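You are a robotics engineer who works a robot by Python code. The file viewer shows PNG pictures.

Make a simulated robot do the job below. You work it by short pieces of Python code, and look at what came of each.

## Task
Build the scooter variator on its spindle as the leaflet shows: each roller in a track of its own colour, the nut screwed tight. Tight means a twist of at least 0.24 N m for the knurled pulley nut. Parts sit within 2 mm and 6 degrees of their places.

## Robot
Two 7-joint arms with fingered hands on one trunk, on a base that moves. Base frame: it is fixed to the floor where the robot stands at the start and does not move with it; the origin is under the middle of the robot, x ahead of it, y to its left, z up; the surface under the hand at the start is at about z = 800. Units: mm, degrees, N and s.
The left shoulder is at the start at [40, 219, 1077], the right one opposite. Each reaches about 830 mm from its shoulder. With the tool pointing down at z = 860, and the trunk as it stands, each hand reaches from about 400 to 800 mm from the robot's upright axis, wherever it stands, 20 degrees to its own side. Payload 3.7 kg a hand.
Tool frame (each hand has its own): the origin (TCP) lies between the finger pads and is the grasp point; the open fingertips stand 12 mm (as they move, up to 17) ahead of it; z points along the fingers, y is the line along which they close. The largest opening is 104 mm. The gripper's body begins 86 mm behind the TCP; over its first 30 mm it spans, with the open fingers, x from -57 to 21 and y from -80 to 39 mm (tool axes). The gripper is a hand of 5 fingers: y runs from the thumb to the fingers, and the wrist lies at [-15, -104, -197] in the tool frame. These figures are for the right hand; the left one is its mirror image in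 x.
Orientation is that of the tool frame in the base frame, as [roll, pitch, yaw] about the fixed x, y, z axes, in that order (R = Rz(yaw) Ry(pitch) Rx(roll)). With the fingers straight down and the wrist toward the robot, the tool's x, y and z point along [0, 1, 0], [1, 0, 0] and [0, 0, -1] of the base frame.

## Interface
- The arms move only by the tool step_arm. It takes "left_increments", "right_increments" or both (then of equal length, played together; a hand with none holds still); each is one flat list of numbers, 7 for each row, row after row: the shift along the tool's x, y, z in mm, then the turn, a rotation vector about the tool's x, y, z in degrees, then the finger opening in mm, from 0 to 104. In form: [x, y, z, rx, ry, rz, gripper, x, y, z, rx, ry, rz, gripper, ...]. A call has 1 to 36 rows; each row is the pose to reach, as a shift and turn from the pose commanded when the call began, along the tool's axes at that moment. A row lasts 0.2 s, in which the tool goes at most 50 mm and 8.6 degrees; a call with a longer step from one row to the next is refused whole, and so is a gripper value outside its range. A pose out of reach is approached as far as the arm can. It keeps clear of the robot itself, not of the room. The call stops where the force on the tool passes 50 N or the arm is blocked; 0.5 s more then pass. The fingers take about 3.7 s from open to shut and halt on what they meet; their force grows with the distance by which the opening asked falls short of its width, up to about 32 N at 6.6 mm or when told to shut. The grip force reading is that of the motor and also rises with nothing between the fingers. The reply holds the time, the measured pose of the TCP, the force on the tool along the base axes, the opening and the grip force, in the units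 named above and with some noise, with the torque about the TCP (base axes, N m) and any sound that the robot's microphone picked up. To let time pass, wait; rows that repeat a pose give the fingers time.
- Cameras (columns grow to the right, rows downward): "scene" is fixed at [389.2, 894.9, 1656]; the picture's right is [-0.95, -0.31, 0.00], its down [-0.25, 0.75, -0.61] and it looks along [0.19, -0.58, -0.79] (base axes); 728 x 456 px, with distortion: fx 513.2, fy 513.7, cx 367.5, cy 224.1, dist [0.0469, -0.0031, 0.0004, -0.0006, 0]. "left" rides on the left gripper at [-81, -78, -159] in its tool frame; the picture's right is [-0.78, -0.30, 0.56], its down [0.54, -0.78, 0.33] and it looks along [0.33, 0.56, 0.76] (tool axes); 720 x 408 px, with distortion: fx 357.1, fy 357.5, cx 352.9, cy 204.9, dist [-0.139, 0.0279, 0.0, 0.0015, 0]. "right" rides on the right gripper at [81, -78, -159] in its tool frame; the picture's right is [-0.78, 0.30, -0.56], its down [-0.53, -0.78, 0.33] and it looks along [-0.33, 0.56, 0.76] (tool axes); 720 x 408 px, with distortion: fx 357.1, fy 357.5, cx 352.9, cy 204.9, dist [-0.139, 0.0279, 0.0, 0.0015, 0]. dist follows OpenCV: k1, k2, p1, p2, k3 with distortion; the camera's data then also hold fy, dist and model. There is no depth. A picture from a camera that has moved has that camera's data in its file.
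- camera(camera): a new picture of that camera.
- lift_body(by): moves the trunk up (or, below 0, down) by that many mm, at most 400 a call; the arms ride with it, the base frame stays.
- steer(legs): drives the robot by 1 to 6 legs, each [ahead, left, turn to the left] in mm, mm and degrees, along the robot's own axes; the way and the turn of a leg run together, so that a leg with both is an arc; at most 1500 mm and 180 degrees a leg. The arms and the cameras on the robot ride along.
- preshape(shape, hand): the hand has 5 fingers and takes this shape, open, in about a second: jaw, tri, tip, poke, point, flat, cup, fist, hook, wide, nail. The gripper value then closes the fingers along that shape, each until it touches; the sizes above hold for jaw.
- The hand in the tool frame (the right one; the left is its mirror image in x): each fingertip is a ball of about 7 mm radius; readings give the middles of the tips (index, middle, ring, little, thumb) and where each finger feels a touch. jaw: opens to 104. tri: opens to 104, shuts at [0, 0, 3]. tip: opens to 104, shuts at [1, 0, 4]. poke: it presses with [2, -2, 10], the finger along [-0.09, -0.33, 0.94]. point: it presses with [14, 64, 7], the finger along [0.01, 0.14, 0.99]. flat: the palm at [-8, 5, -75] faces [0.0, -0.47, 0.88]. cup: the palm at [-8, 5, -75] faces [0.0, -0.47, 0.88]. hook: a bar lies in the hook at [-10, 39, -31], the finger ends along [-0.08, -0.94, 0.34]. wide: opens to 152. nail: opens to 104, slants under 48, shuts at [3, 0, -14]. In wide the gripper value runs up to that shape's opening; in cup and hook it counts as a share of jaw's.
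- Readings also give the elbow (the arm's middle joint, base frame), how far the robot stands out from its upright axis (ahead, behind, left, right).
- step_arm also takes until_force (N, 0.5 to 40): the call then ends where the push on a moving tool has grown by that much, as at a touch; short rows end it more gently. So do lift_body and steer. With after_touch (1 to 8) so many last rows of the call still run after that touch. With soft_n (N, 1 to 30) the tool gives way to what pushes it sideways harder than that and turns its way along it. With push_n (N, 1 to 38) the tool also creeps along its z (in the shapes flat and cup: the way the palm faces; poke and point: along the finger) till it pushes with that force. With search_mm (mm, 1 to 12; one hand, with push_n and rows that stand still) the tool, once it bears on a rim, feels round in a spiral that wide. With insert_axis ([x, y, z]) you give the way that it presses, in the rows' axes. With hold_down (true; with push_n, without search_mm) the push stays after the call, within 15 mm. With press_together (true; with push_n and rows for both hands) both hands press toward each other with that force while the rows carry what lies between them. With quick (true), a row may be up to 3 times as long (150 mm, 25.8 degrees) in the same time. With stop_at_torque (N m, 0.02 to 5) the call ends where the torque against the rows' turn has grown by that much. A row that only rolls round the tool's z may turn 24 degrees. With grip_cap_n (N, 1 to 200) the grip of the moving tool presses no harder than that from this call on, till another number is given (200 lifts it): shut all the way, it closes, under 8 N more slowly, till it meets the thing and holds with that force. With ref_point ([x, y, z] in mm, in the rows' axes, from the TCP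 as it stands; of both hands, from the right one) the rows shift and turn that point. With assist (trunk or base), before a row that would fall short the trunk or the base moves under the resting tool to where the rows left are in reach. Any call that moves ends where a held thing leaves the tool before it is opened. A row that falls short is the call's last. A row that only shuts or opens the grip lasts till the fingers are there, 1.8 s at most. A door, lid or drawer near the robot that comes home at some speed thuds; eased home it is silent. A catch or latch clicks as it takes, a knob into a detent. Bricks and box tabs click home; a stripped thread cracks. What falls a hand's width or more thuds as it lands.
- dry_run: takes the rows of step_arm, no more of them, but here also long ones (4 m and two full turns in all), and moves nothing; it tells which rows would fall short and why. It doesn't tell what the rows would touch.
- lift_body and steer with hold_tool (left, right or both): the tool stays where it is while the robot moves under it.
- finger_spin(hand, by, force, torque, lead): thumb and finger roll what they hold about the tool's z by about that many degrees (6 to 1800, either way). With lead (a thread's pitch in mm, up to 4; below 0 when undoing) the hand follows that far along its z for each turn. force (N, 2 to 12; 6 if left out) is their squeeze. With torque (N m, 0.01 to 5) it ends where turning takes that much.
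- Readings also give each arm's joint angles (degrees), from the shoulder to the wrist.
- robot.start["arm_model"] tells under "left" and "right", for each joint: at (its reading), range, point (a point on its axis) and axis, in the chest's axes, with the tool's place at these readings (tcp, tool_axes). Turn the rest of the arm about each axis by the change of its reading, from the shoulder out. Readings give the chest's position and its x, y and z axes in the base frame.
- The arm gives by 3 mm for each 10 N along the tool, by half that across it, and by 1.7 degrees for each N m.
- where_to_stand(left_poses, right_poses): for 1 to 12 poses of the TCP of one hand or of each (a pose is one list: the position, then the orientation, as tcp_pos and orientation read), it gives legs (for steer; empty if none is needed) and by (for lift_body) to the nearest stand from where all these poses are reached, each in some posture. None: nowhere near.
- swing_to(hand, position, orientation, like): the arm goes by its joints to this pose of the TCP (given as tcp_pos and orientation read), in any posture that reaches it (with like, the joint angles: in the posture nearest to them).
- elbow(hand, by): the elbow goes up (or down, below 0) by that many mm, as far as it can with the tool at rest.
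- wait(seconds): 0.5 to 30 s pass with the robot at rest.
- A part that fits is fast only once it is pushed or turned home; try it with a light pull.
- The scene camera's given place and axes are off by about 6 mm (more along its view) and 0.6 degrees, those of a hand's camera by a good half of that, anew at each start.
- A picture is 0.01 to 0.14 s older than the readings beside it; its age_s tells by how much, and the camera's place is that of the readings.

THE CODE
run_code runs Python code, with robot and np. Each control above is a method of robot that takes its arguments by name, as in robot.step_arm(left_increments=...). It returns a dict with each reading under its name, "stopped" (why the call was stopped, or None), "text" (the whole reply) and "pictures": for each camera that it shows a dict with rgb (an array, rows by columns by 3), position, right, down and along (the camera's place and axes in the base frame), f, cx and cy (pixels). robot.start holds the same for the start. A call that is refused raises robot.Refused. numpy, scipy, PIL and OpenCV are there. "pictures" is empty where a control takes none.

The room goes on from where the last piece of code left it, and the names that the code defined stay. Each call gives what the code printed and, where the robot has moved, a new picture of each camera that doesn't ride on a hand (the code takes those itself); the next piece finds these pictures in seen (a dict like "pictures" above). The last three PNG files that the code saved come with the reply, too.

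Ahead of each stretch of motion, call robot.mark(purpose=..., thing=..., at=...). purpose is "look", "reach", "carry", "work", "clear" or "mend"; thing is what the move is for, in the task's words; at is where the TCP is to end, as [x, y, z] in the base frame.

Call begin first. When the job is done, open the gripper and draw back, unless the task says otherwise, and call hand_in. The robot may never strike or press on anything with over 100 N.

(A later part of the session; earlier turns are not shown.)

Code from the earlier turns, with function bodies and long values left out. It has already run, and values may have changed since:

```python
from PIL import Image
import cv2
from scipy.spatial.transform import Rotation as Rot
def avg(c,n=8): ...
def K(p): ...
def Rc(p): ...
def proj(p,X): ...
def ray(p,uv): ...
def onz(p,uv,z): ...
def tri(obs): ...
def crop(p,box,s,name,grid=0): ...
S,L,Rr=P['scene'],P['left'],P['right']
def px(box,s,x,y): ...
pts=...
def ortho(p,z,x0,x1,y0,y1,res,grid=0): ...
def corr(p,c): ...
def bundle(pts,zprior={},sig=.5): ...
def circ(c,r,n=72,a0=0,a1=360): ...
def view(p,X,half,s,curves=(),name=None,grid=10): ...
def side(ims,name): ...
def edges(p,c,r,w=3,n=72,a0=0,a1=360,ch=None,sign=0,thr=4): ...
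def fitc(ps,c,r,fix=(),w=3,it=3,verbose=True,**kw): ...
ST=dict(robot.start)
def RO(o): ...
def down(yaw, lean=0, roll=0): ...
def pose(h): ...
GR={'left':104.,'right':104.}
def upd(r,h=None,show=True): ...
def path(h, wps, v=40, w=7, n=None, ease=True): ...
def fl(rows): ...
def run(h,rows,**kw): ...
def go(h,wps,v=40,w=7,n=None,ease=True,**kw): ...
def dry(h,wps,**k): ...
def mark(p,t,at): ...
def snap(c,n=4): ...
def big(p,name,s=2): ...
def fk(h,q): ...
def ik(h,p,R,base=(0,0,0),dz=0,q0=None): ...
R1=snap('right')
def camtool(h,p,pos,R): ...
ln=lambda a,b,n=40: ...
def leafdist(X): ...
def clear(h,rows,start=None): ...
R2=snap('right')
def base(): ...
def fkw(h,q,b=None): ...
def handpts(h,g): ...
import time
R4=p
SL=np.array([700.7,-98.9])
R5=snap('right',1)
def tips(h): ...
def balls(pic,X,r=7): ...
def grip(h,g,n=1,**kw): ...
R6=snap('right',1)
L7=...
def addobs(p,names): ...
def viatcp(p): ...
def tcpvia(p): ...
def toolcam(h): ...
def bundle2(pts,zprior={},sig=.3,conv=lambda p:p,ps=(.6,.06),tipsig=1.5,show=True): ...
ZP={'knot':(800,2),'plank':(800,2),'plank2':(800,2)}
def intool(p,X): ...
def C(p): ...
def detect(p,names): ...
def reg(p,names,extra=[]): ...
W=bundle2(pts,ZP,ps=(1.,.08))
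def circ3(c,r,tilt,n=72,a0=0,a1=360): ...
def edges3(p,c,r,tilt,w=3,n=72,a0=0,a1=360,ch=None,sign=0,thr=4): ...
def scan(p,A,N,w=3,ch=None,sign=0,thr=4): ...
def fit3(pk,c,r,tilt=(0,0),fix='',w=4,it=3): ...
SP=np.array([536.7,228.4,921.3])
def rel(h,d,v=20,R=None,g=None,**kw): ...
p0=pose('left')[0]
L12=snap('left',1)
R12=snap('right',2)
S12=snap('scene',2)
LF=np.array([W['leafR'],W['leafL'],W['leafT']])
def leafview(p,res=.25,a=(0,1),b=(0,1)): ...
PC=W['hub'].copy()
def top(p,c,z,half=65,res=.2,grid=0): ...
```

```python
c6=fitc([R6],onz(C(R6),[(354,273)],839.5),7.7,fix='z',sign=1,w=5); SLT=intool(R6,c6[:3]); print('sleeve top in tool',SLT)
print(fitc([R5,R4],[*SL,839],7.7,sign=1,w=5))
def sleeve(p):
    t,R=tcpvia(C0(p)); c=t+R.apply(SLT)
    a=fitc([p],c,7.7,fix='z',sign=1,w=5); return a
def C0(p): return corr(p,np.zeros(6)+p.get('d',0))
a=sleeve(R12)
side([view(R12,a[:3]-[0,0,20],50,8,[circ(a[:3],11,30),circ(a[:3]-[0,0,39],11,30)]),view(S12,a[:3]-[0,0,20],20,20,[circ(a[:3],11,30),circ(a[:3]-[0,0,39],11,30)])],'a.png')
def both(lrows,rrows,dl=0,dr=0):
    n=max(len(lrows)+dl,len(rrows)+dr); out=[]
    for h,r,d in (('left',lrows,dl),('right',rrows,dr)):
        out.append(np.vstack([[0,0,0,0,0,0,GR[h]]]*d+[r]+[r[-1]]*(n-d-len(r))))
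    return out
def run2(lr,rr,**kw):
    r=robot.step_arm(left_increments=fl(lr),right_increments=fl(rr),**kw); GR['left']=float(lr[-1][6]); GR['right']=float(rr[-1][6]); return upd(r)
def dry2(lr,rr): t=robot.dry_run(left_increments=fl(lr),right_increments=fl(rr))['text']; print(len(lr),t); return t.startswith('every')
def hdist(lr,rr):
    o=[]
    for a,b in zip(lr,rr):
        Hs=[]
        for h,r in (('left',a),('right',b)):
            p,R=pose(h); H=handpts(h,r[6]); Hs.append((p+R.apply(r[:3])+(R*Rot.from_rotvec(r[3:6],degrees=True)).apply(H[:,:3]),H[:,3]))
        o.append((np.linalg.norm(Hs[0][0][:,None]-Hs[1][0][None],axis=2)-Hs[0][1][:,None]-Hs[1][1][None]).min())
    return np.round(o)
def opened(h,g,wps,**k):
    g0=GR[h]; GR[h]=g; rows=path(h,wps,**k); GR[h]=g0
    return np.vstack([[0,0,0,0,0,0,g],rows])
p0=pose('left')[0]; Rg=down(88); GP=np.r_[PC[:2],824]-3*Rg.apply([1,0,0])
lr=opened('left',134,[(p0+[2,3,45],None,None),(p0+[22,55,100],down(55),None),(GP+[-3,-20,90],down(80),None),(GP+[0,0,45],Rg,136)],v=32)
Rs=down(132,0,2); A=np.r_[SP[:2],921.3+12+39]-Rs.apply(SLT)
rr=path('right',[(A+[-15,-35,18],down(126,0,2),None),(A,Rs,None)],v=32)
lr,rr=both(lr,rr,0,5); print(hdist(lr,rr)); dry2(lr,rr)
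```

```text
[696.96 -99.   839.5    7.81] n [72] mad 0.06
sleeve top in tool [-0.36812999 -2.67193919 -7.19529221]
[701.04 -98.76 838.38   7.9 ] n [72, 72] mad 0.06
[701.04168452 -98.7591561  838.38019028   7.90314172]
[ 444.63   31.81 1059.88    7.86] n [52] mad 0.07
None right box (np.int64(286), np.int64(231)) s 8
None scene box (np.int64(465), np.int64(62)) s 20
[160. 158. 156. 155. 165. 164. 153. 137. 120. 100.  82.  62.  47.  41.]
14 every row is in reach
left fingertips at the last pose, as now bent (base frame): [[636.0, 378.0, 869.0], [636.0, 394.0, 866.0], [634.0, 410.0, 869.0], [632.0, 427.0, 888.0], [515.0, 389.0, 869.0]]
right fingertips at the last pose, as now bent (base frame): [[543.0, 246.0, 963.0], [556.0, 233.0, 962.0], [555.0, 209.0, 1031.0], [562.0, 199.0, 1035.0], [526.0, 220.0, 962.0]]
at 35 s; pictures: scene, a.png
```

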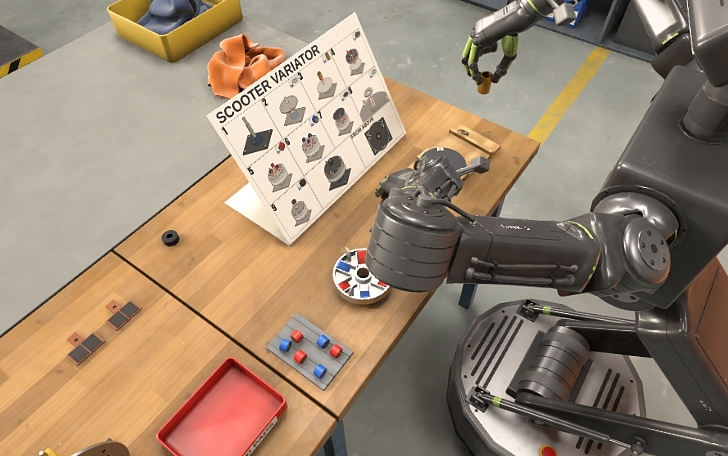

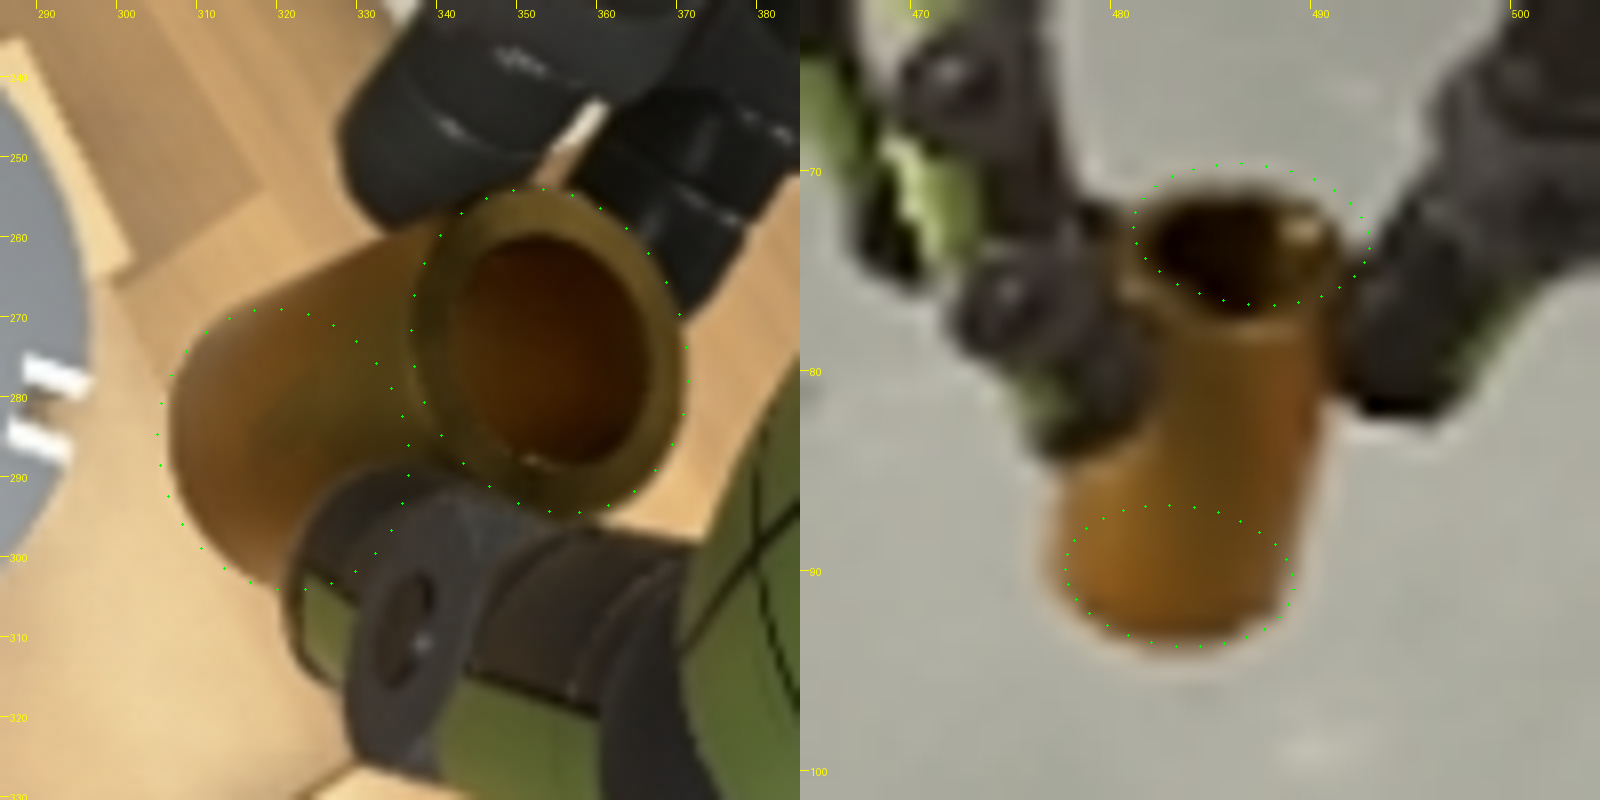

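```python
SLT=np.array([-1.0,-2.1,-6.1])
mark('clear','fixed face',pose('left')[0]+[0,0,100])
grip('left',134)
print(ST['left_fingertips'])
p0=pose('left')[0]
lr=path('left',[(p0+[2,3,45],None,None),(p0+[22,55,100],down(55),None),(GP+[-3,-20,90],down(80),None),(GP+[0,0,45],Rg,136)],v=32)
Rs=down(134,0,2); A=np.r_[SP[:2],921.3+12+38]-Rs.apply(SLT)
rr=path('right',[(A+[-15,-35,18],down(128,0,2),None),(A,Rs,None)],v=32)
lr,rr=both(lr,rr,0,5); print(hdist(lr,rr))
if ST['left_width']>125 and dry2(lr,rr):
    mark('carry','brass sleeve',[*SP[:2],886])
    run2(lr,rr); time.sleep(.3)
    L13=snap('left',2); R13=snap('right',2); S13=snap('scene',2); big(L13,'a.png'); big(R13,'b.png')
```

```text
left pos [531.8, 226.2, 841.2] ori [-179.9, 0.3, 45.1] F [-0.5, -0.1, 0.0] T [0.0, 0.01, 0.01] w 133.8 g 0.2
  t 36.5 stopped None {'left_mean force': [0.37, 0.03, -0.18], 'right_mean force': [0.0, -0.11, -0.8], 'right_touch': [[5.7, 8.3, 3.1], [-7.4, 8.9, 2.4], None, None, [-0.2, -12.8, 2.4]], "left joints allow a turn about the tool's z of": [20.0, -40.0]}
[[-6.9, 73.0, -6.4], [10.8, 73.5, -5.8], [28.5, 74.3, -9.0], [43.0, 69.9, -29.5], [0.5, -74.3, -6.4]]
[158. 157. 155. 165. 175. 176. 164. 146. 125. 106.  82.  61.  45.  40.]
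14 every row is in reach
left fingertips at the last pose, as now bent (base frame): [[648.0, 376.0, 876.0], [650.0, 393.0, 876.0], [651.0, 410.0, 879.0], [647.0, 425.0, 899.0], [501.0, 388.0, 877.0]]
right fingertips at the last pose, as now bent (base frame): [[542.0, 246.0, 963.0], [555.0, 234.0, 962.0], [555.0, 209.0, 1031.0], [562.0, 200.0, 1035.0], [526.0, 219.0, 962.0]]
left pos [575.4, 387.8, 869.3] ori [179.8, 0.0, 88.0] F [0.7, -0.4, 0.8] T [-0.02, 0.0, 0.01] w 134.9 g 0.0
right pos [537.7, 232.2, 964.3] ori [-179.8, -1.9, 134.0] F [0.4, -1.0, -1.6] T [0.02, 0.01, 0.0] w 15.8 g 13.9
  t 40.4 stopped None {'right_touch': [[6.0, 8.0, 2.6], [-6.3, 9.6, 4.5], None, None, [-2.1, -13.0, 2.8]], "left joints allow a turn about the tool's z of": [40.0, -70.0], "right joints allow a turn about the tool's z of": [110.0, -10.0]}
at 40 s; pictures: scene, a.png, b.png
```

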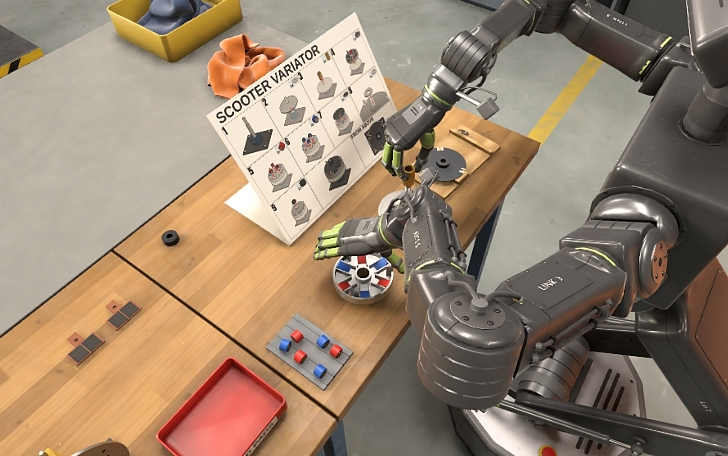

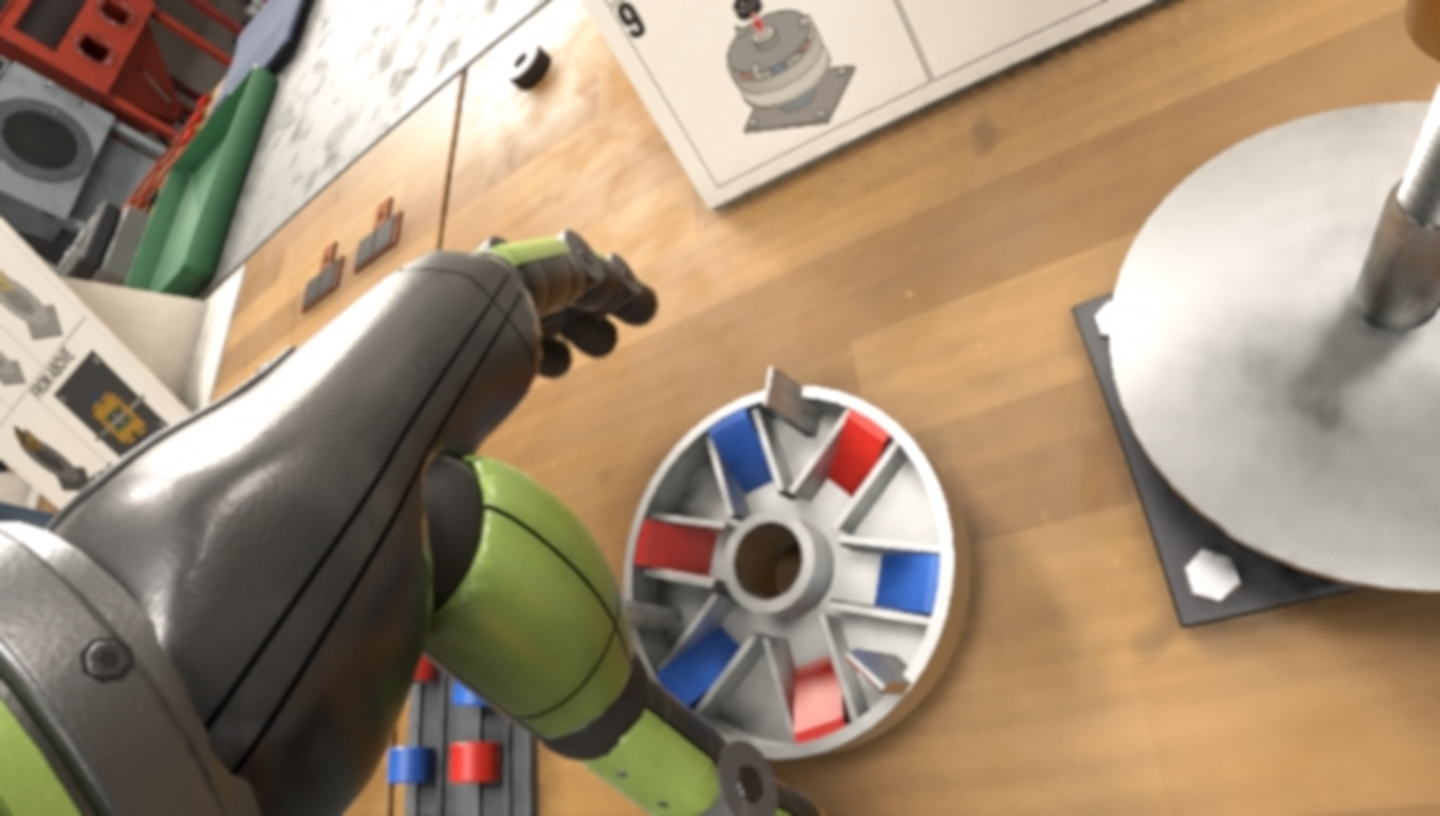

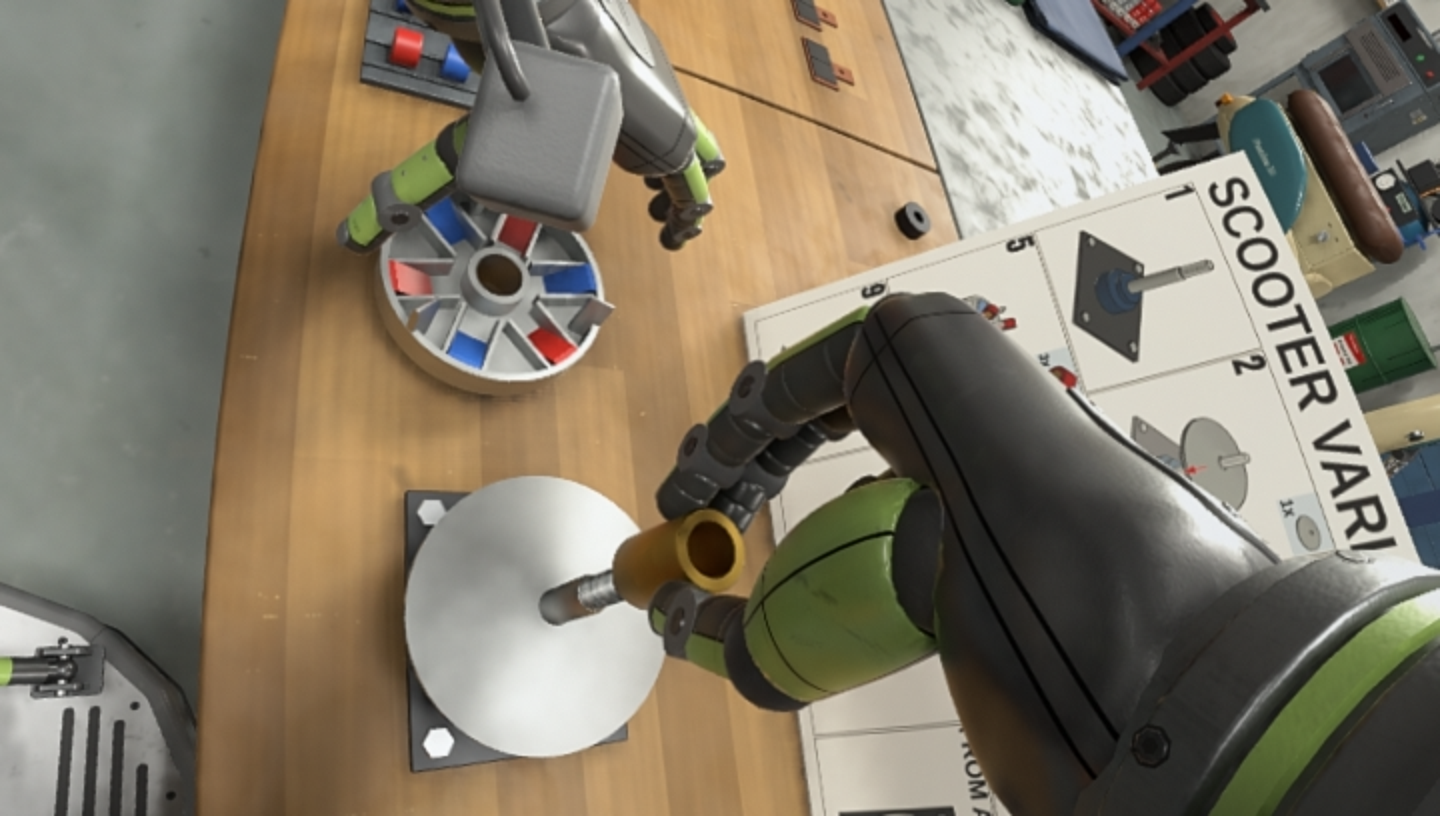

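```python
for p,ns in ((L13,['b2','hub']),(R13,['b3','hub'])):
    for k,u in detect(p,ns): pts[k].append((p,u)); print(k,(u-proj(C(p),W[k])[0]).round(1))
pts['leafL']+= [(L13,px((0,0),2,712,208)),(R13,px((0,0),2,743,313))]
pts['nut'].append((R13,px((0,0),2,917,221)))
W=bundle2(pts,ZP,ps=(1.,.08),show=False); print('bolt centre',np.mean([W[b] for b in ['b1','b2','b3','b4']],0),W['nut'])
reg(L13,['b2','hub']); reg(R13,['b3','hub'])
fr=fit3([(L13,dict(ch=[0,0,1],sign=-1,a0=0,a1=55)),(R13,dict(ch=[0,0,1],sign=-1,a0=40,a1=290))],[*SP[:2],844],57.5,fix='ab')
a=sleeve(R13); print('top - spindle',a[:2]-SP[:2], a[:2]-fr[:2])
b=fitc([R13],a[:3]-[0,0,38],11,fix='zr',a0=100,a1=250); print('bottom - spindle',b[:2]-fr[:2])
cs=[circ(a[:3],11,30),circ(a[:3]-[0,0,38],11,30),circ([*fr[:2],854],7,30),circ([*fr[:2],891],7,30),circ([*fr[:2],918],6,30)]
side([view(R13,a[:3]-[0,0,50],60,6,cs),view(S13,a[:3]-[0,0,20],20,16,cs),view(L13,[*SP[:2],900],90,4,cs)],'a.png')
```

```text
b2 [ 0.7 -0.7]
hub [ 0.8 -0.5]
b3 [-1.4  0.5]
hub [-0.7  0. ]
cost 47.5
scene [-0.64 -3.71  5.26  0.65 -0.48 -0.14] [3.21 3.47 2.42 0.18 0.17 0.13]
left [ 3.02  3.21  3.72 -0.45  0.2  -0.06] [0.73 0.69 1.22 0.13 0.13 0.1 ]
right [-1.   -0.9  -6.53  0.11  0.42  0.06] [0.66 0.74 1.12 0.13 0.12 0.1 ]
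{'tip': [536.5, 228.3, 921.4], 'hub': [574.9, 389.2, 829.1], 'face': [822.8, 464.9, 824.6], 'ramp': [500.2, 49.7, 830.0]}
bolt centre [536.90850033 228.35947812 808.16484304] [982.42368681 417.43808628 812.41339647]
reg left ['b2', 'hub'] [-0.22  0.45 -0.21 -0.01 -0.    0.01] res [ 0.  0. -0.  0.]
reg right ['b3', 'hub'] [ 0.39  0.11  0.52  0.01  0.01 -0.05] res [ 0.2 -0.  -0.2  0. ]
fit3 [536.63 228.24 843.65  57.59   0.     0.  ] [62, 70] 0.06
[536.44 228.77 969.96   7.81] n [72] mad 0.06
top - spindle [-0.25528732  0.37314165] [-0.18126721  0.53665015]
[535.28 229.11 931.96  11.  ] n [70] mad 0.23
bottom - spindle [-1.3428159  0.8762191]
None right box (np.int64(254), np.int64(229)) s 6
None scene box (np.int64(389), np.int64(155)) s 16
None left box (np.int64(640), np.int64(-10)) s 4
at 40 s; pictures: none, as the robot has not moved
```

View /workdir/runs/start0/a.png

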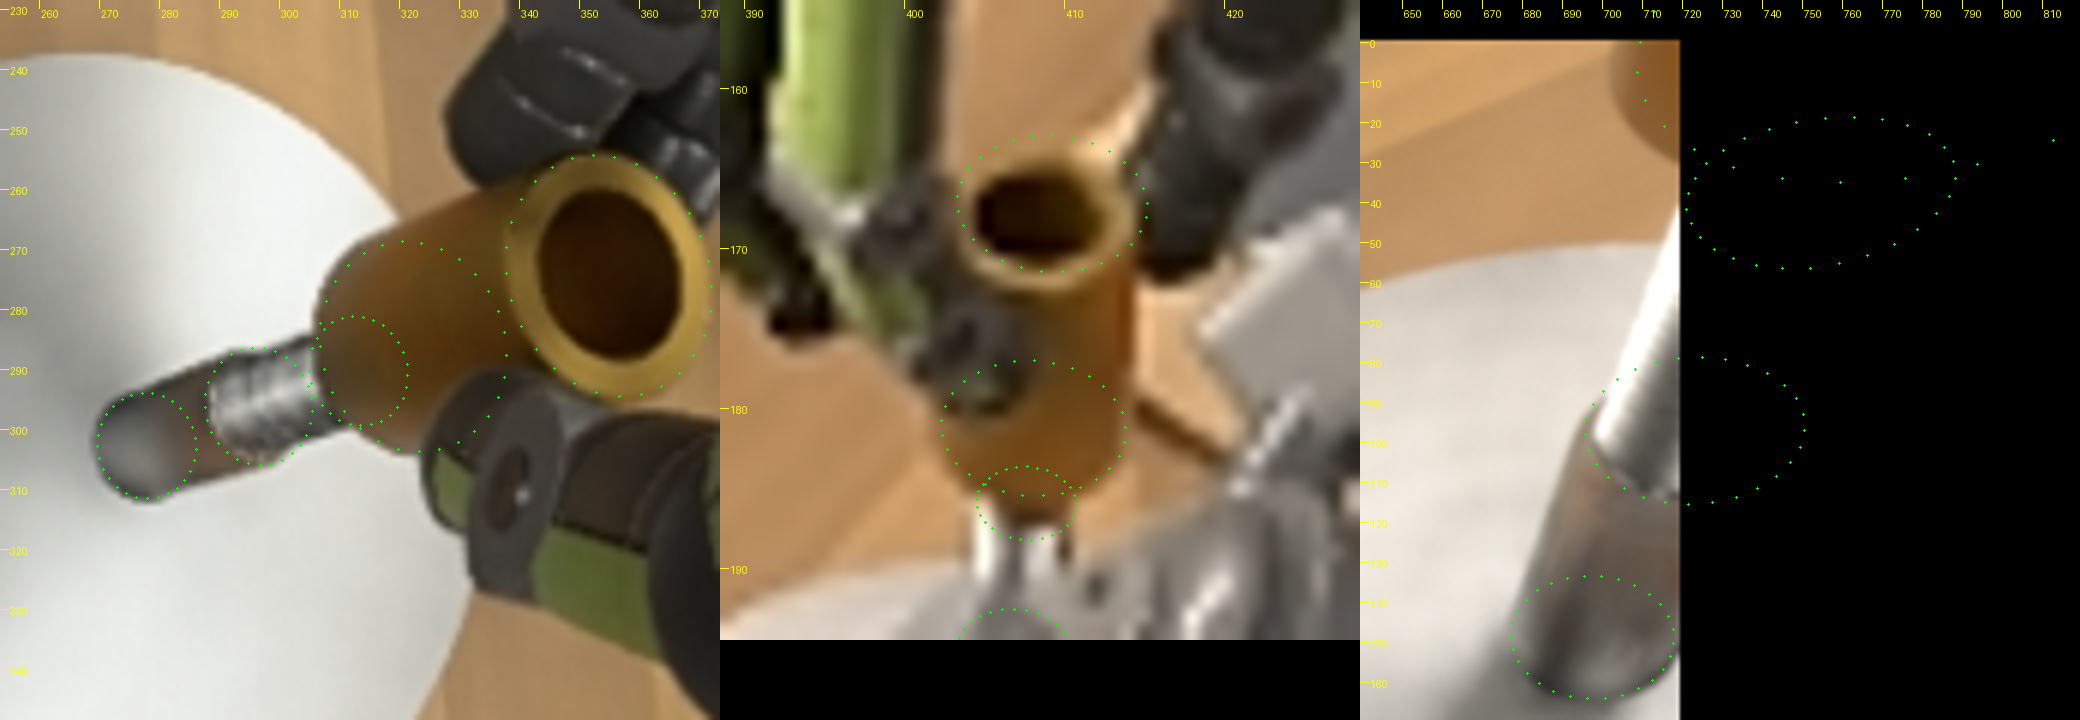

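```python
print(fitc([R13,S13],a[:3],7.8,sign=1,w=2))
p0=pose('right')[0]
mark('carry','brass sleeve',p0+[0,-1,-77])
r=go('right',[(p0+[-.2,-1,-5],None,None),(p0+[-.2,-1,-80],None,None)],v=5,ease=False,until_force=5)
R14=snap('right',1); L14=snap('left',1)
side([view(R14,[*SP[:2],880],80,5),view(L14,[*SP[:2],870],90,4)],'a.png')
```

```text
[538.06 228.74 967.6    7.84] n [72, 72] mad 0.18
[538.06235183 228.74458336 967.60036759   7.84310555]
right pos [536.8, 230.7, 887.3] ori [-179.8, -1.8, 133.9] F [0.1, -0.1, 2.9] T [0.03, -0.03, 0.01] w 15.4 g 14.6
  t 44.2 stopped None {'right_touch': [[6.2, 7.6, 4.3], [-5.5, 9.9, 3.2], None, None, [0.8, -13.0, 2.9]], "right joints allow a turn about the tool's z of": [110.0, -10.0]}
None right box (np.int64(261), np.int64(199)) s 5
None left box (np.int64(615), np.int64(40)) s 4
at 44 s; pictures: scene, a.png
```

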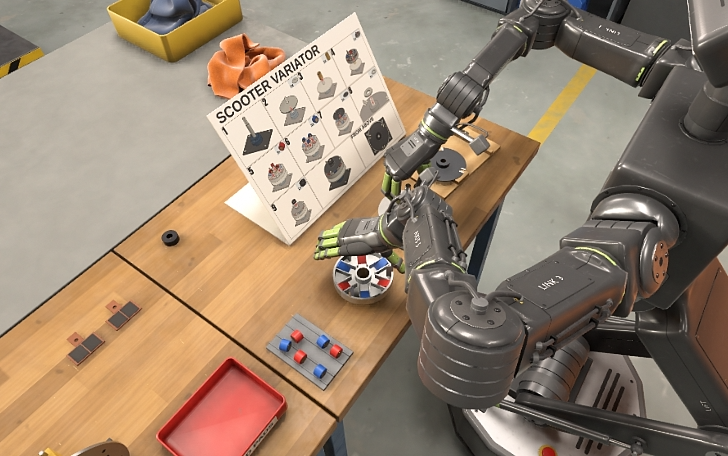

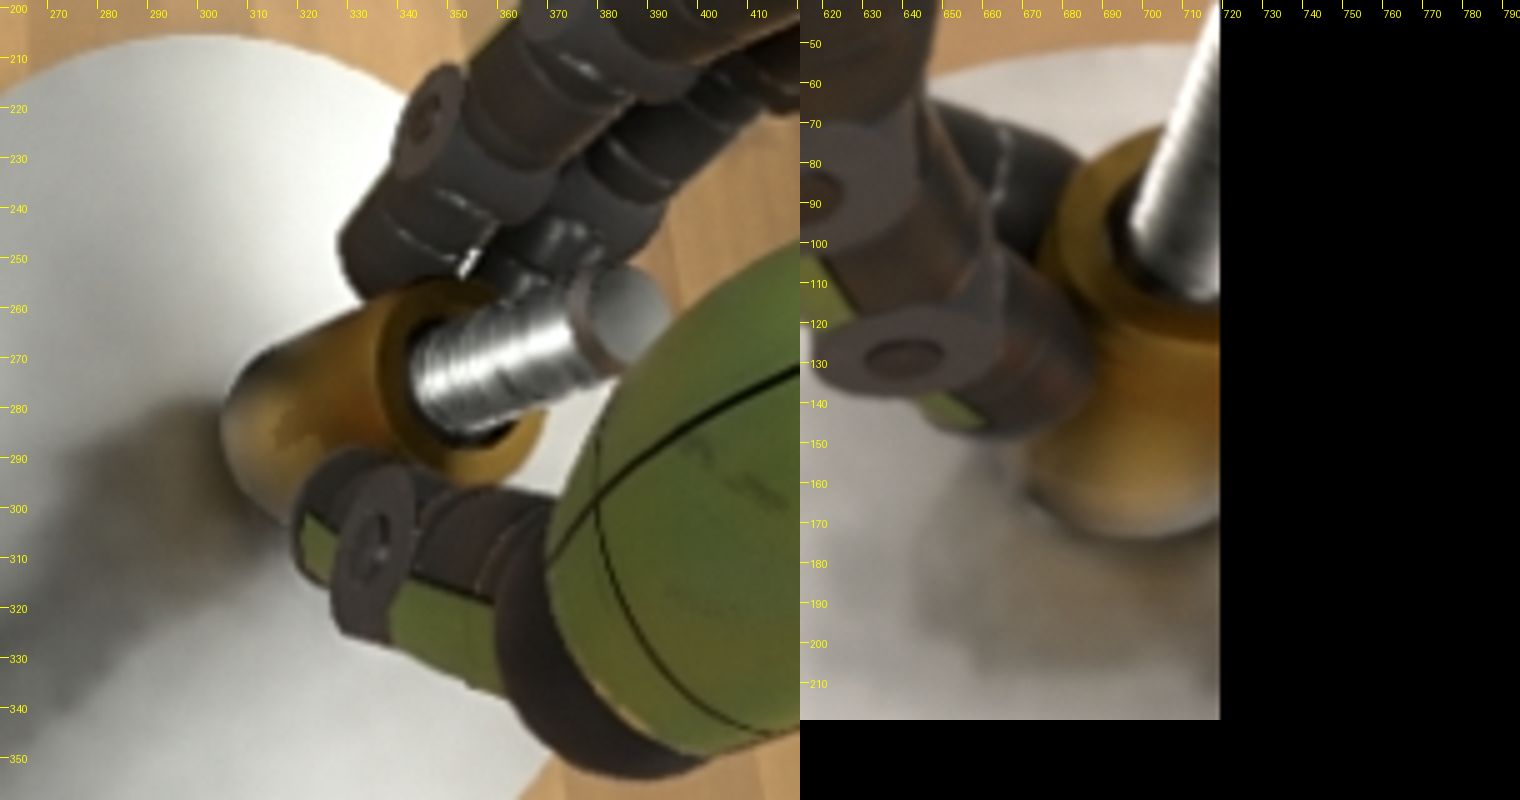

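```python
pr=fitc([L13,R13],[*PC[:2],829],58,ch=[0,0,1],sign=-1,w=3); ph=fitc([L13,R13],[*PC[:2],829],12,sign=1); print(fitc([L14],ph[:3],12,fix='z',sign=1))
PC=ph[:3]
mark('clear','brass sleeve',[455,35,1040])
grip('right',44)
p0=pose('right')[0]
rr=path('right',[(p0+[0,0,58],None,None),(p0+[-20,-60,105],down(124),52),([455,35,1040],down(103),56)],v=34)
GP=np.r_[PC[:2],824]-3*Rg.apply([1,0,0])
lr=path('left',[(GP,Rg,132)],v=10)
lr,rr=both(lr,rr,3,0); print(hdist(lr,rr))
if ST['right_width']>36 and dry2(lr,rr):
    mark('reach','pulley half',GP)
    run2(lr,rr); print(ST['left_fingertips'])
    L15=snap('left',1); c=fitc([L15],PC,12,fix='z',sign=1,w=5); print(intool(L15,c[:3]))
    if np.linalg.norm(intool(L15,c[:3])[:2]-[3,0])<4:
        grip('left',0,1,grip_cap_n=20); print(ST['left_fingertips'])
    L15=snap('left',1); big(L15,'a.png')
```

```text
[574.41 388.72 830.26  57.26] n [59, 46] mad 0.09
[574.64 388.87 829.8   11.91] n [72, 72] mad 0.08
[574.98 388.5  829.8   11.84] n [72] mad 0.06
[574.97928701 388.50015808 829.79767643  11.84466218]
right pos [537.8, 230.3, 885.1] ori [-179.7, -1.9, 134.0] F [0.8, 0.2, -0.3] T [0.0, -0.03, 0.0] w 44.1 g 0.1
  t 45.7 stopped None {'left_mean force': [-0.14, -0.17, 0.1], 'right_mean force': [-0.22, 0.15, 0.75], "right joints allow a turn about the tool's z of": [110.0, -10.0]}
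[ 54.  44.  41.  56.  79. 100. 126. 155. 186. 212. 225.]
11 every row is in reach
left fingertips at the last pose, as now bent (base frame): [[649.0, 374.0, 831.0], [650.0, 391.0, 830.0], [651.0, 408.0, 835.0], [647.0, 424.0, 856.0], [500.0, 386.0, 832.0]]
right fingertips at the last pose, as now bent (base frame): [[481.0, 50.0, 1035.0], [485.0, 34.0, 1035.0], [454.0, 9.0, 1095.0], [455.0, -2.0, 1101.0], [426.0, 28.0, 1036.0]]
left pos [574.5, 384.6, 823.8] ori [-179.9, -0.4, 87.9] F [0.7, -0.5, 0.6] T [-0.01, 0.02, 0.02] w 132.2 g 0.0
right pos [454.3, 35.6, 1041.1] ori [179.6, -0.4, 103.2] F [0.3, -0.4, -0.6] T [0.01, 0.0, 0.02] w 54.9 g 0.0
  t 48.4 stopped None {"left joints allow a turn about the tool's z of": [40.0, -100.0], "right joints allow a turn about the tool's z of": [340.0, -40.0]}
[[-5.6, 73.1, -6.1], [10.7, 73.2, -4.9], [27.0, 73.0, -8.5], [43.7, 69.8, -29.3], [-0.1, -73.6, -7.1]]
[574.52 387.47 829.8   11.88] n [69] mad 0.05
[ 5.26918004 -1.67284992 -5.84456937]
left pos [574.0, 383.9, 825.9] ori [-179.7, -0.2, 87.9] F [-1.6, 1.1, 5.4] T [-0.02, 0.13, -0.03] w 98.5 g 19.6
  t 50.3 stopped None {'left_mean force': [0.0, -0.07, 1.5], 'left_touch': [[-6.7, 54.5, -2.9], [11.0, 54.7, 4.1], [27.0, 52.1, 0.2], None, [-0.7, -55.6, -2.5]], 'right_mean force': [0.11, -0.08, 0.12], "left joints allow a turn about the tool's z of": [40.0, -100.0]}
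[[-5.4, 60.4, 2.4], [12.2, 60.0, 4.7], [28.5, 57.0, 0.0], [43.7, 52.8, -17.5], [-1.0, -61.7, 0.8]]
at 50 s; pictures: scene, a.png
```

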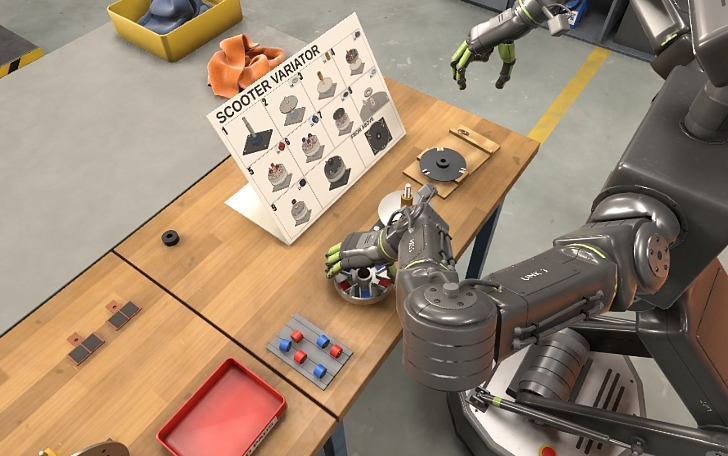

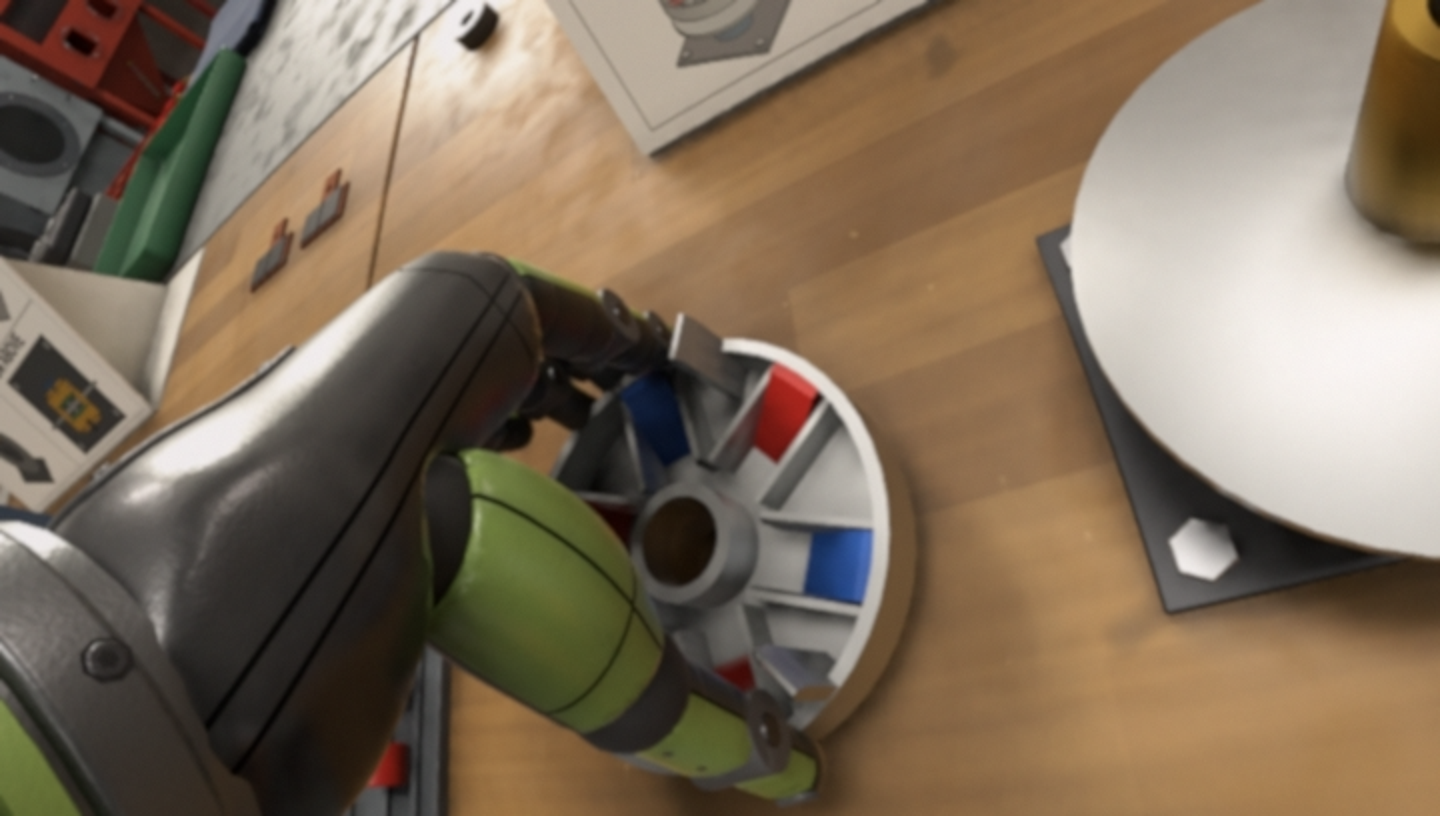

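```python
c=fitc([L15],PC,12,fix='z',sign=1,w=6); off=intool(L15,c[:3]); print(off); off[2]=0
Rp=down(47.5); A=np.r_[SP[:2],964]-Rp.apply(off); p0=pose('left')[0]
wps=[(p0+[0,0,35],None,None),(p0+[-8,-35,122],down(72),None),(A+[12,55,2],down(57),None),(A,Rp,None)]
rows=path('left',wps,v=28); t=robot.dry_run(left_increments=fl(rows))['text']; print(t)
print((p0+pose('left')[1].apply(rows[:,:3])).round(0))
if t.startswith('every'):
    mark('carry','pulley half',[*SP[:2],879])
    run('left',rows); time.sleep(.3)
    L16=snap('left',2); R16=snap('right',2); reg(L16,['b3','ramp']); reg(R16,['b3','b4','ramp'])
    ph=fitc([L16,R16],pose('left')[0]+Rp.apply(off)+[0,0,3.5],11.9,sign=1,w=6); print('hole - spindle',ph[:2]-SP[:2])
    big(L16,'a.png'); big(R16,'b.png')
```

```text
[572.78 389.08 829.8   11.98] n [70] mad 0.03
[ 6.46351202 -1.57217575 -3.20081474]
every row is in reach
left fingertips at the last pose, as now bent (base frame): [[574.0, 177.0, 961.0], [586.0, 190.0, 959.0], [595.0, 204.0, 963.0], [602.0, 218.0, 980.0], [487.0, 263.0, 961.0]]
[[574. 384. 838.]
 [574. 384. 860.]
 [573. 380. 890.]
 [571. 369. 919.]
 [568. 355. 942.]
 [563. 338. 954.]
 [555. 312. 962.]
 [547. 283. 966.]
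 [541. 256. 966.]
 [536. 234. 965.]
 [533. 223. 964.]]
left pos [574.4, 380.4, 892.2] ori [-179.8, -0.2, 83.2] F [0.2, -0.9, 0.4] T [0.0, -0.01, 0.0] w 39.7 g 0.1
  t 51.4 stopped stopped in row 4 (left hand): the held thing left the tool; the commanded pose is now the measured one {"left joints allow a turn about the tool's z of": [230.0, -110.0], 'stopped in row 4 (left hand)': 'the held thing left the tool; the commanded pose is now the measured one'}
Traceback (most recent call last):
  File "code39", line 10, in <module>
    L16=snap('left',2); R16=snap('right',2); reg(L16,['b3','ramp']); reg(R16,['b3','b4','ramp'])
                                             ~~~^^^^^^^^^^^^^^^^^^^
  File "code29", line 14, in reg
    s=least_squares(f,np.zeros(6),loss='soft_l1',f_scale=2); p['d']=s.x
  File "code29", line 13, in <lambda>
    f=lambda d: np.r_[((proj(corr(p,CAL[p['cam']]+d),X)-U)/.3).ravel(),d/np.repeat([1.,.08],3)]
                        ~~~~^^^^^^^^^^^^^^^^^^^^^^^^^^^
  File "code2", line 12, in proj
    X=np.atleast_2d(np.array(X,float)); Y=(X-p['position'])@Rc(p).T
                                           ~^~~~~~~~~~~~~~
ValueError: operands could not be broadcast together with shapes (1,0) (3,)
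at 52 s; pictures: scene
```

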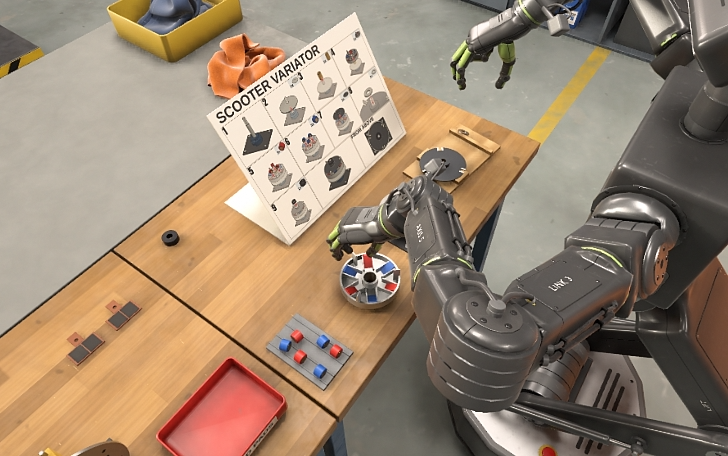

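```python
L17=snap('left',2); R17=snap('right',2); S17=snap('scene',2); big(L17,'a.png'); big(R17,'b.png')
reg(R17,['b3','b4','ramp'])
X0=onz(C(S17),[(369.5,276.5)],829.5); print(X0)
ph=fitc([L17,R17,S17],X0,11.9,sign=1,w=6)
fit3([(p,dict(ch=[0,0,1],sign=-1)) for p in (L17,R17,S17)],ph[:3],57.5)
side([view(p,PC,70,7,[]) for p in (L13,R13)],'c.png')
```

```text
reg right ['b3', 'b4', 'ramp'] [ 0.46  0.8   0.25 -0.03  0.02 -0.02] res [ 0.   0.  -0.   0.1  0.  -0. ]
[559.24261217 394.10216619 829.5       ]
[559.53 394.1  828.95  11.91] n [72, 72, 72] mad 0.19
fit3 [ 5.5951e+02  3.9401e+02  8.2881e+02  5.7490e+01 -7.1000e-01 -2.9000e-01] [60, 47, 69] 0.19
None left box (np.int64(313), np.int64(210)) s 7
None right box (np.int64(179), np.int64(67)) s 7
at 53 s; pictures: a.png, b.png, c.png
```

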